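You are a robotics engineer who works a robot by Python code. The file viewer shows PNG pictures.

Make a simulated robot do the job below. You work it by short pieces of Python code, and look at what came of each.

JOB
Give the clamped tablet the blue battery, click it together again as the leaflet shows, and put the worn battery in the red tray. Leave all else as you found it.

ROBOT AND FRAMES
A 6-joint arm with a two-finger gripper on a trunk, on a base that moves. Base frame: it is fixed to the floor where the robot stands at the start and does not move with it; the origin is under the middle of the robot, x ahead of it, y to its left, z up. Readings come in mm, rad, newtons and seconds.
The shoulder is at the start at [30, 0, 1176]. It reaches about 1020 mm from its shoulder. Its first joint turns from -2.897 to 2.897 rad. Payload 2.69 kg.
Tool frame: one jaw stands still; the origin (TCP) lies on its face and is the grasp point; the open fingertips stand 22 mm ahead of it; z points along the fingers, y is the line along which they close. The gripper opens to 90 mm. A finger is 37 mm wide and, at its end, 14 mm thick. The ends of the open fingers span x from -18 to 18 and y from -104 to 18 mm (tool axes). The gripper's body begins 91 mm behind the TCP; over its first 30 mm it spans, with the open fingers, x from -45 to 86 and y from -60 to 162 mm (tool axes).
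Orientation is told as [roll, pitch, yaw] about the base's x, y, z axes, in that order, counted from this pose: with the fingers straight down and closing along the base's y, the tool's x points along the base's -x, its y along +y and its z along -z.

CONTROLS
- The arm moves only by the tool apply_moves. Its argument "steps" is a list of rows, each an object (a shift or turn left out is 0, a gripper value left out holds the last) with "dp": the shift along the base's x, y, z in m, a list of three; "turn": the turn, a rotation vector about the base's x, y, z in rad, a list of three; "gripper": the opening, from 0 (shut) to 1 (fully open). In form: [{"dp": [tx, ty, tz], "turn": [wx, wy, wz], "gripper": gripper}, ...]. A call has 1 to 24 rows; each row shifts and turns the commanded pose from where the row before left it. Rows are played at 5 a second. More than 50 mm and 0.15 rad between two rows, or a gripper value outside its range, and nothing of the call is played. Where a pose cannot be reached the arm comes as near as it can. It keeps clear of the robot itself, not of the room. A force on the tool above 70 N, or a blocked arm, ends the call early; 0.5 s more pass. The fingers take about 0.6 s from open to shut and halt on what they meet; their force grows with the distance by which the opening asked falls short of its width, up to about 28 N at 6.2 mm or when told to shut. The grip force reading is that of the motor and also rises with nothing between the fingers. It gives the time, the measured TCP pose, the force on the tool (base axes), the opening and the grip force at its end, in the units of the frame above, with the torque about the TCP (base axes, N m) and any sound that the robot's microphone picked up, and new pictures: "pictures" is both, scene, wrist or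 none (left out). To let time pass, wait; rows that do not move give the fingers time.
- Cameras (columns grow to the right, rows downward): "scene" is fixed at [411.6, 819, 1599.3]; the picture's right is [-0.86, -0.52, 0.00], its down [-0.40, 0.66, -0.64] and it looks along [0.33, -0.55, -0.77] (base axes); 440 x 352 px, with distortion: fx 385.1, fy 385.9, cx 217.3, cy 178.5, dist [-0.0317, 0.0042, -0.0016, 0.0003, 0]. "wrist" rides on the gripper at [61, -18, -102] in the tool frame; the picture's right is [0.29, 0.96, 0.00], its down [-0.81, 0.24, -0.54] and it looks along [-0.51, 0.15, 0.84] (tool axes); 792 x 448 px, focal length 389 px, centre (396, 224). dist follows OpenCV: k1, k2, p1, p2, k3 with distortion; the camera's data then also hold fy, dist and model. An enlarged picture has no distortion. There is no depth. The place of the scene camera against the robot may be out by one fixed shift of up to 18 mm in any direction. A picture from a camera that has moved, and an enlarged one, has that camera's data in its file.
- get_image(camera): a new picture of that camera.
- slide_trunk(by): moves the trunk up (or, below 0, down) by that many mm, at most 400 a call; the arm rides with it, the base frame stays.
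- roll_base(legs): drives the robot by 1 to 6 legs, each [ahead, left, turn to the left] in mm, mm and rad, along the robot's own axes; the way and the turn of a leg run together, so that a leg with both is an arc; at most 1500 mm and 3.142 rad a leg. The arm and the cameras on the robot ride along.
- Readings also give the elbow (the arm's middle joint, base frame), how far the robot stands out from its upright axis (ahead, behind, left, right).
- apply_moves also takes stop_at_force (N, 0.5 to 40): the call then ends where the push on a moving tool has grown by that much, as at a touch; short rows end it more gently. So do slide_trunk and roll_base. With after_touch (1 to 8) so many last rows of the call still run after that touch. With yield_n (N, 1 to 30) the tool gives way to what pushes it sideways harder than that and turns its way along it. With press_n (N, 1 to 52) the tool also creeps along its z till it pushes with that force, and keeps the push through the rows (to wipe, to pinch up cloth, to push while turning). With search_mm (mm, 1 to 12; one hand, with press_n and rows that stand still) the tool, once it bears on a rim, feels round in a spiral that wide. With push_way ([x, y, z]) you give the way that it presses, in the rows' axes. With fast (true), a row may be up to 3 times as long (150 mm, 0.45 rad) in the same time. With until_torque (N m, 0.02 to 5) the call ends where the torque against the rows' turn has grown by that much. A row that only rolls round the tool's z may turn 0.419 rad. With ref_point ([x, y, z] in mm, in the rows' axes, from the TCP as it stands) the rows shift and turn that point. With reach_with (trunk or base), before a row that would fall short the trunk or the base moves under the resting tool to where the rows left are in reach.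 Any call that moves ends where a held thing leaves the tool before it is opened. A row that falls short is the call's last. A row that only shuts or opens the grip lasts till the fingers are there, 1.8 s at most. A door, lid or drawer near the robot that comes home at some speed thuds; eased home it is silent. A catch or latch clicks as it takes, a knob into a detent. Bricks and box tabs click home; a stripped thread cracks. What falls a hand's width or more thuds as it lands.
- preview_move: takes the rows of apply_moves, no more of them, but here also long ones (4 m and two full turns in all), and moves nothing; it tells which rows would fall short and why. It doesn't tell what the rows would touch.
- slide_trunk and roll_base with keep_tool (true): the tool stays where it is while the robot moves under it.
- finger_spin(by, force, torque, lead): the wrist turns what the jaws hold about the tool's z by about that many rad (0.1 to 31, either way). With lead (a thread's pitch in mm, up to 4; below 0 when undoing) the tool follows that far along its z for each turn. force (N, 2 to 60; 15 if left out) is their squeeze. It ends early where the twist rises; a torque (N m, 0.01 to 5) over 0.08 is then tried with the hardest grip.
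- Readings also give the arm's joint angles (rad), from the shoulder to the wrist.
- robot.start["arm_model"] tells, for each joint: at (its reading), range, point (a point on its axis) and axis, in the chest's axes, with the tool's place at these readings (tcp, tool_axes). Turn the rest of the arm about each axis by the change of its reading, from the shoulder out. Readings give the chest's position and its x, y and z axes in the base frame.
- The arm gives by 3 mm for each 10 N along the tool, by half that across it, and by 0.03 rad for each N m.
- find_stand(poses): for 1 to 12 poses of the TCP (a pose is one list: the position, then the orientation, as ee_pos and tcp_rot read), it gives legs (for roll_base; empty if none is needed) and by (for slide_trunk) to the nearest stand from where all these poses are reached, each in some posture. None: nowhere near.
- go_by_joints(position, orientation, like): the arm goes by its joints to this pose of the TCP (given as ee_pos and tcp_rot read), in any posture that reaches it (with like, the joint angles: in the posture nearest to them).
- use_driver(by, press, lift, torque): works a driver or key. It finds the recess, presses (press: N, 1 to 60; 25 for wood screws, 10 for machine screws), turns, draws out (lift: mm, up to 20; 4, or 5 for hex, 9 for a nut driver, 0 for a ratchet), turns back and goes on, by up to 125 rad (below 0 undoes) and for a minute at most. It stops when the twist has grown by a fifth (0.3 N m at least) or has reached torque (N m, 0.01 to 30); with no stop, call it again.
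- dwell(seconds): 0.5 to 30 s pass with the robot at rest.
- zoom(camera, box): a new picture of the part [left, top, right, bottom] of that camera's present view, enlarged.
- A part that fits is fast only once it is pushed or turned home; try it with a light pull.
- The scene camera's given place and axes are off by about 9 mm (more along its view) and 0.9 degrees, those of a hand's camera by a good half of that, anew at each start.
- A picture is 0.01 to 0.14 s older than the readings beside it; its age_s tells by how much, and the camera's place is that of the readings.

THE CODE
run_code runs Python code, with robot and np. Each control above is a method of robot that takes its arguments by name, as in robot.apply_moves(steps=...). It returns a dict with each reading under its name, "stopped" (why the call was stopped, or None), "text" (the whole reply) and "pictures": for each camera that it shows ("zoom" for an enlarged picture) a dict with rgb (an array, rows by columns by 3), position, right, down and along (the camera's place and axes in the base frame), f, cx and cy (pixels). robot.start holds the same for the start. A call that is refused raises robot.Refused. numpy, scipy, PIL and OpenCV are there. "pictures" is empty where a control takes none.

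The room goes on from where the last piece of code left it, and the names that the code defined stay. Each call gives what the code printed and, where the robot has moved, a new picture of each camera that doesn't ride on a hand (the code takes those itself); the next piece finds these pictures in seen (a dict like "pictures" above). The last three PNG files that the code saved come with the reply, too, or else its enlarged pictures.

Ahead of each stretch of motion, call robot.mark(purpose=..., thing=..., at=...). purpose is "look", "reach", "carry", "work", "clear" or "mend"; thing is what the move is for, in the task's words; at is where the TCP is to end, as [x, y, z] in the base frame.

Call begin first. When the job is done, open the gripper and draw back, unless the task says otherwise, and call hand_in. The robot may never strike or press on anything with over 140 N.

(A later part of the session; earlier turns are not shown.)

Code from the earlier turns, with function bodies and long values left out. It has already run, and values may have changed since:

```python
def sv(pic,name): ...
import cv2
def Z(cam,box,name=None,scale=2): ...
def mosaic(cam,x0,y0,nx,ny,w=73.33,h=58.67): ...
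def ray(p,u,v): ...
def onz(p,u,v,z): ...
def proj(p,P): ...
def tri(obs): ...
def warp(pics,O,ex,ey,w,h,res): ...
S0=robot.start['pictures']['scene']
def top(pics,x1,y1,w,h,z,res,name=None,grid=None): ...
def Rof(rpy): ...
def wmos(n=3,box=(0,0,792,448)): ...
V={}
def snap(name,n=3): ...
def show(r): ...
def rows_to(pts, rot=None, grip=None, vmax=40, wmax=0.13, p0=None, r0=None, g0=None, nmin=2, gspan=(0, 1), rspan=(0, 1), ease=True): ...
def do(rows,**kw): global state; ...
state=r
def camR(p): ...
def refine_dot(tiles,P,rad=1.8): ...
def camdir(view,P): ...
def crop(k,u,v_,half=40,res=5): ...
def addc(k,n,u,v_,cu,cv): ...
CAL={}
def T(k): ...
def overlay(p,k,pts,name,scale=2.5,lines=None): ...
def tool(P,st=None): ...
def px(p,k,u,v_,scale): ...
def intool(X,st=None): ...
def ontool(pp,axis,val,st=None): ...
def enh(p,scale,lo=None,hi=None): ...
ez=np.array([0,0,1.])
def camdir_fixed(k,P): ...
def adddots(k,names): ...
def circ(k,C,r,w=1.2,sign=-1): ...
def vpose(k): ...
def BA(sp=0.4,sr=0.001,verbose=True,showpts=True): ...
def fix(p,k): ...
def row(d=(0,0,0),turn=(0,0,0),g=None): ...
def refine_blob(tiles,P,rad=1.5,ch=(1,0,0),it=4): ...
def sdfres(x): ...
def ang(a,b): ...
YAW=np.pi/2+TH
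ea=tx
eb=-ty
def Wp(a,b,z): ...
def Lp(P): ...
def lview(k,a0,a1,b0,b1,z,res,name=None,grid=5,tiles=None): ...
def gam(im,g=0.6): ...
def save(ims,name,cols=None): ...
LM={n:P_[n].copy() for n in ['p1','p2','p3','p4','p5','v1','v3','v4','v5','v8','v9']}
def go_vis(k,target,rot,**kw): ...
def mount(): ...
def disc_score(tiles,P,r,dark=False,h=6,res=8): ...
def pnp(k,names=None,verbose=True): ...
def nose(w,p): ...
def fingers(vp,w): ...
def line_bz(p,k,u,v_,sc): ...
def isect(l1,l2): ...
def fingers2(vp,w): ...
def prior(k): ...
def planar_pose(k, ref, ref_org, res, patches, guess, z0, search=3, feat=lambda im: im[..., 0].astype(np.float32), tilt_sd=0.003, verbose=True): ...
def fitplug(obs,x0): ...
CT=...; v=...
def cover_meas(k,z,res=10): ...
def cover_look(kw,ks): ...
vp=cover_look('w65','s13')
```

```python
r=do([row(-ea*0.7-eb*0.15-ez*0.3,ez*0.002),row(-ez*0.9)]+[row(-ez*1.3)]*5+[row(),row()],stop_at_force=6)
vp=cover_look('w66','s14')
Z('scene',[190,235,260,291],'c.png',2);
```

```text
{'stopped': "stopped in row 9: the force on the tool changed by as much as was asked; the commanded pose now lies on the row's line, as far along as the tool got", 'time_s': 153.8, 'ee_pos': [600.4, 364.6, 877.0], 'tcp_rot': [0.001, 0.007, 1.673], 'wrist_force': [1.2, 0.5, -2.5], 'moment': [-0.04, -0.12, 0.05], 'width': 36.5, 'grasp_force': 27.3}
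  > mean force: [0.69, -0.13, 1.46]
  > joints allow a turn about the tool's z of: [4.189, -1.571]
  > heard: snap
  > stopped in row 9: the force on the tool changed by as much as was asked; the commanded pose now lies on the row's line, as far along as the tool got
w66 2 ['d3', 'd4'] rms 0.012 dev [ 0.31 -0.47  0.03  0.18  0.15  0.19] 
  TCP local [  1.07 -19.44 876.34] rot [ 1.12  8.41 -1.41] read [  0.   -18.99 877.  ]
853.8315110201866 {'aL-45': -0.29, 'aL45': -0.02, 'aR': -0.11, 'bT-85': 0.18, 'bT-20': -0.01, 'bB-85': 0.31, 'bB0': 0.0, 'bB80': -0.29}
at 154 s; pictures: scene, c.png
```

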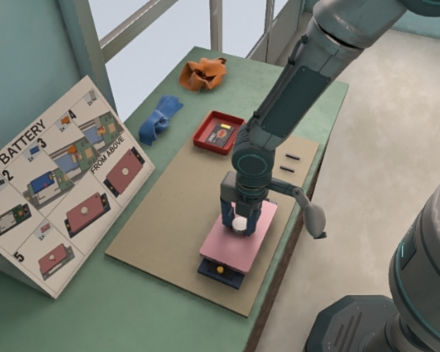

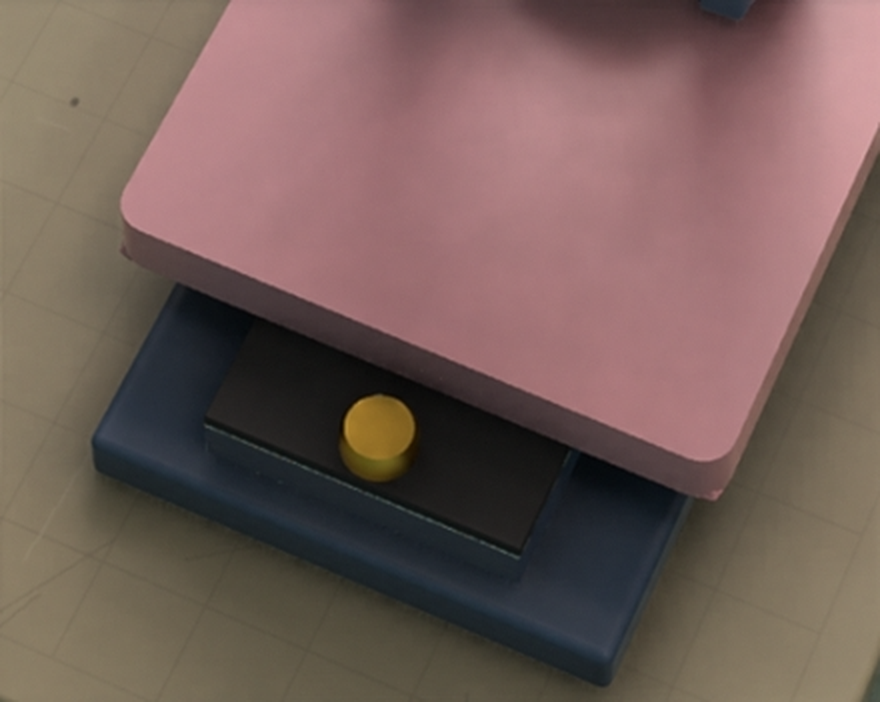

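```python
robot.mark(purpose='work',thing='tablet cover',at=list(vp['ee_pos']))
r=do([row(-ez*1.5),row(-ez*1.5),row(-ez*1.2),row(),row()],stop_at_force=20)
r=do([row(ez*1.8),row(ez*1.8),row(ez*1.2),row(ez*0.8),row(),row(),row()])
vp=cover_look('w67','s15'); print(cover_meas('s15',853.5))
Z('scene',[190,235,260,291],'c.png',2);
```

```text
{'stopped': None, 'time_s': 155.0, 'ee_pos': [600.4, 364.6, 876.9], 'tcp_rot': [-0.001, 0.004, 1.672], 'wrist_force': [-1.6, 2.8, 8.6], 'moment': [-0.02, 0.1, 0.06], 'width': 36.5, 'grasp_force': 26.7}
  > mean force: [-0.7, 2.22, 8.46]
  > joints allow a turn about the tool's z of: [4.189, -1.571]
{'stopped': None, 'time_s': 156.5, 'ee_pos': [600.4, 364.6, 877.0], 'tcp_rot': [-0.001, 0.004, 1.672], 'wrist_force': [0.0, -0.9, -6.3], 'moment': [0.01, 0.08, 0.06], 'width': 36.5, 'grasp_force': 27.3}
  > mean force: [-0.41, -0.68, -5.06]
  > joints allow a turn about the tool's z of: [4.189, -1.571]
w67 2 ['d3', 'd4'] rms 0.014 dev [ 0.41 -0.49  0.09  0.18  0.2   0.21] 
  TCP local [  1.12 -19.55 876.33] rot [ 0.07  6.14 -1.96] read [  0.   -18.99 877.  ]
853.8265911021244 {'aL-45': -0.29, 'aL45': -0.02, 'aR': -0.1, 'bT-85': 0.19, 'bT-20': -0.01, 'bB-85': 0.31, 'bB0': 0.01, 'bB80': -0.28}
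{'aL-45': -0.11, 'aL45': 0.12, 'aR': 0.12, 'bT-85': 0.29, 'bT-20': 0.09, 'bB-85': 0.38, 'bB0': 0.07, 'bB80': -0.21}
at 157 s; pictures: scene, c.png
```

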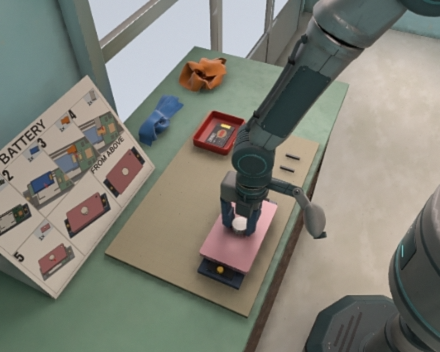

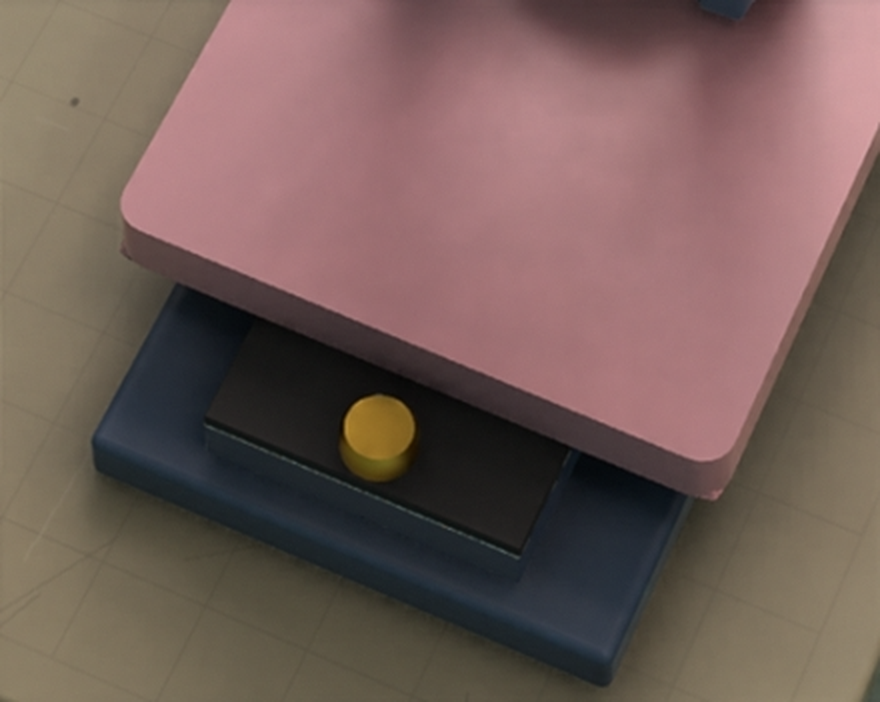

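```python
E=np.array([520,300,1000.])
robot.mark(purpose='clear',thing='tablet cover',at=list(E))
r=do([row(-ez*1.6),row(-eb*0.4,g=38),row(-eb*0.9,g=46),row(-eb*1.3+ez*1.0,g=54),row(-eb*0.6+ez*5),row(ez*10),row(ez*15)])
p0=np.array(state['ee_pos'])
r=do(rows_to([p0+ez*35,E],grip=90,vmax=32))
V['s16']=dict(full=S0,tiles=mosaic('scene',100,100,4,5,w=58,h=46))
print(cover_meas('s16',853.5))
save([lview(k,-150,400,-110,290,830,1.6,grid=None) for k in ['s0','s16']],'a.png')
save([lview(k,-125,125,-70,70,853.5,5,grid=None) for k in ['s0','s16']],'b.png',1)
```

```text
{'stopped': None, 'time_s': 158.6, 'ee_pos': [596.7, 363.7, 907.3], 'tcp_rot': [0.004, 0.007, 1.672], 'wrist_force': [-0.3, -0.1, -1.0], 'moment': [0.0, 0.0, -0.01], 'width': 53.8, 'grasp_force': 0.0}
  > joints allow a turn about the tool's z of: [4.189, -1.571]
{'stopped': None, 'time_s': 160.3, 'ee_pos': [520.4, 298.0, 999.1], 'tcp_rot': [0.004, 0.008, 1.673], 'wrist_force': [0.0, 0.9, -0.2], 'moment': [0.0, 0.05, 0.02], 'width': 90.1, 'grasp_force': 0.0}
  > joints allow a turn about the tool's z of: [4.363, -1.571]
{'aL-45': -0.2, 'aL45': 0.09, 'aR': 0.19, 'bT-85': 0.41, 'bT-20': -0.01, 'bB-85': 0.39, 'bB0': 0.11, 'bB80': -0.11}
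at 160 s; pictures: scene, a.png, b.png
```

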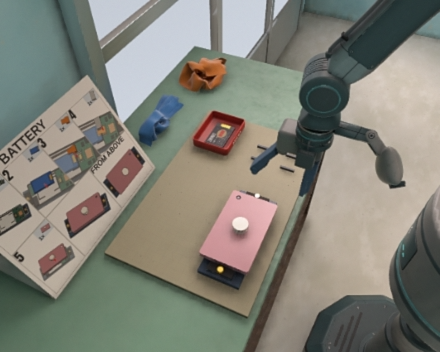

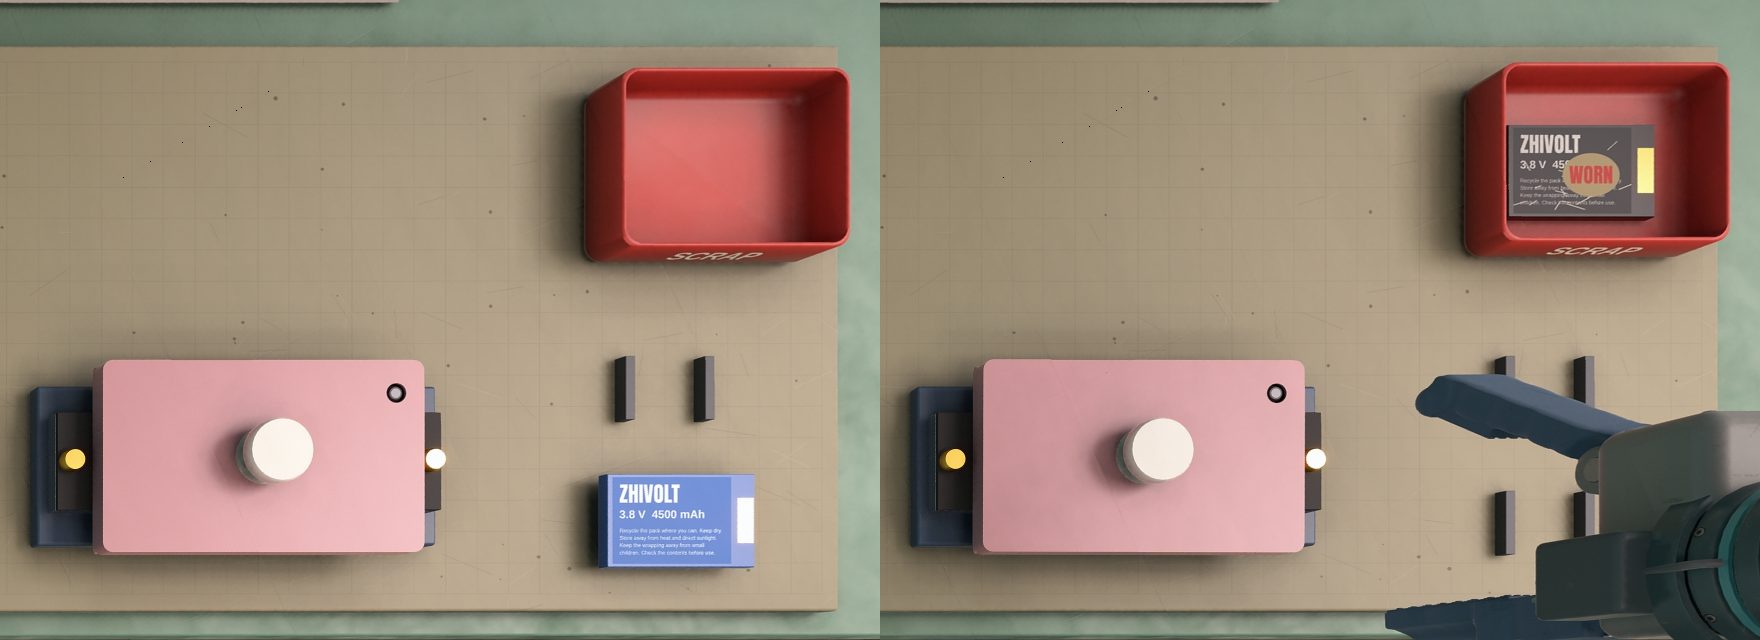

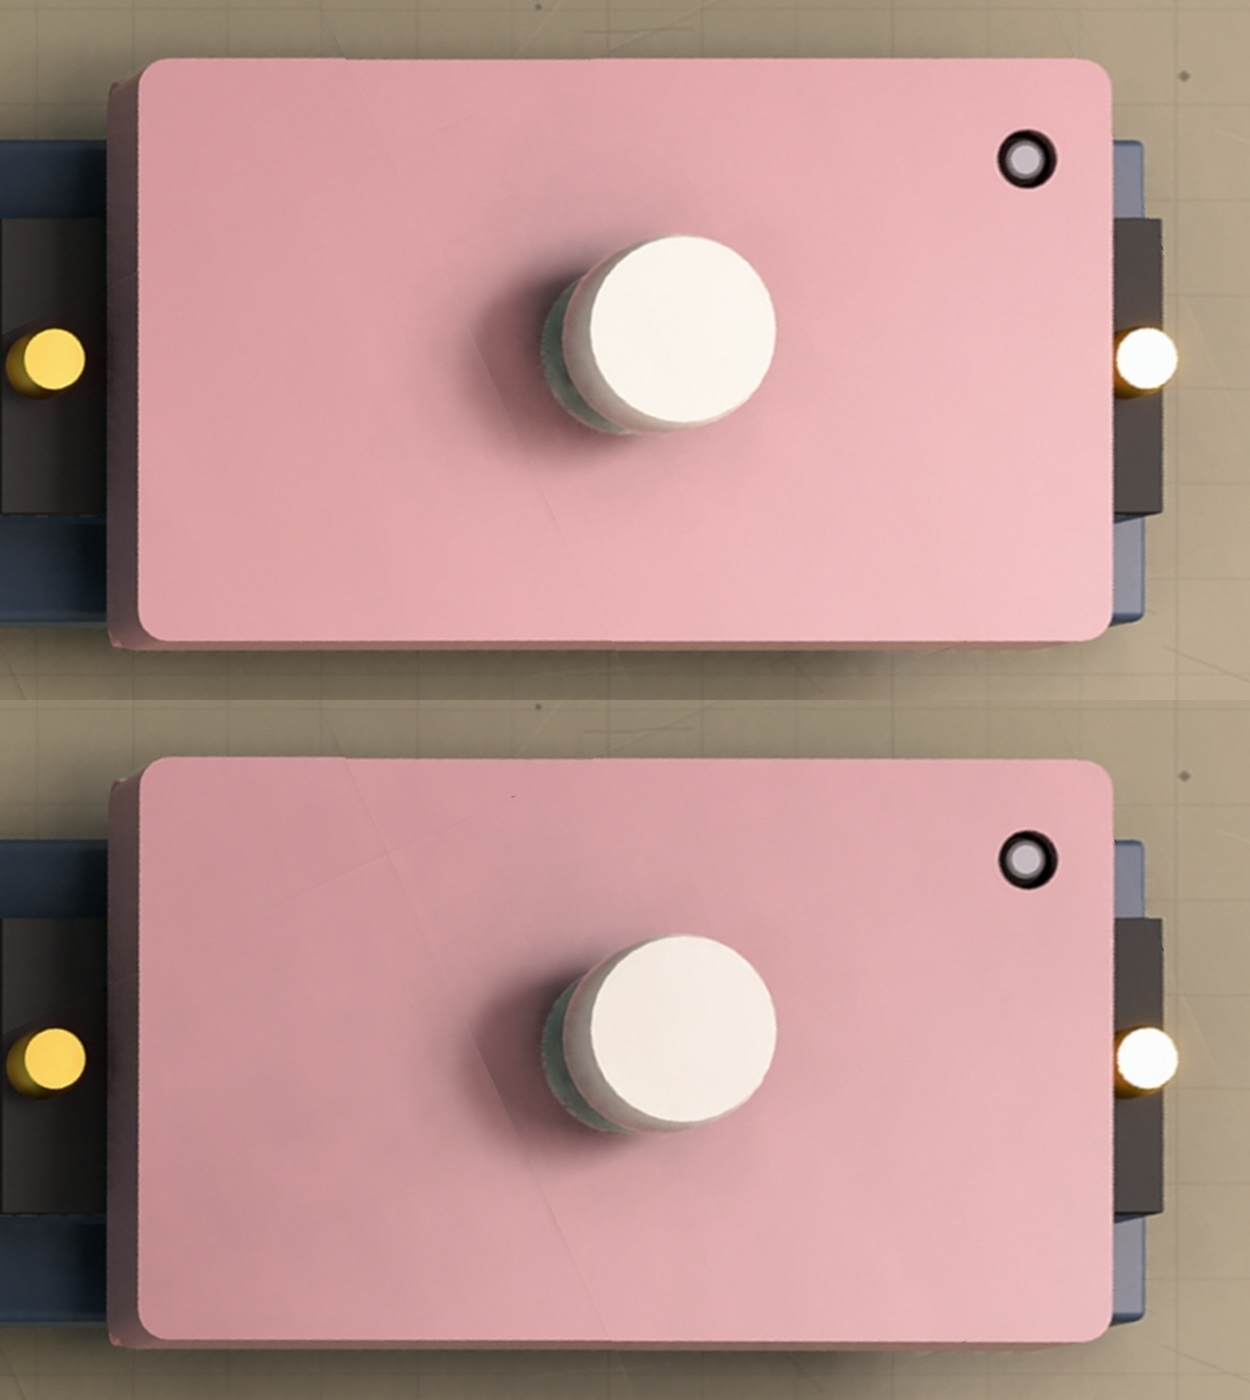

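Request:
hand_in()

```text
Handed in.
```

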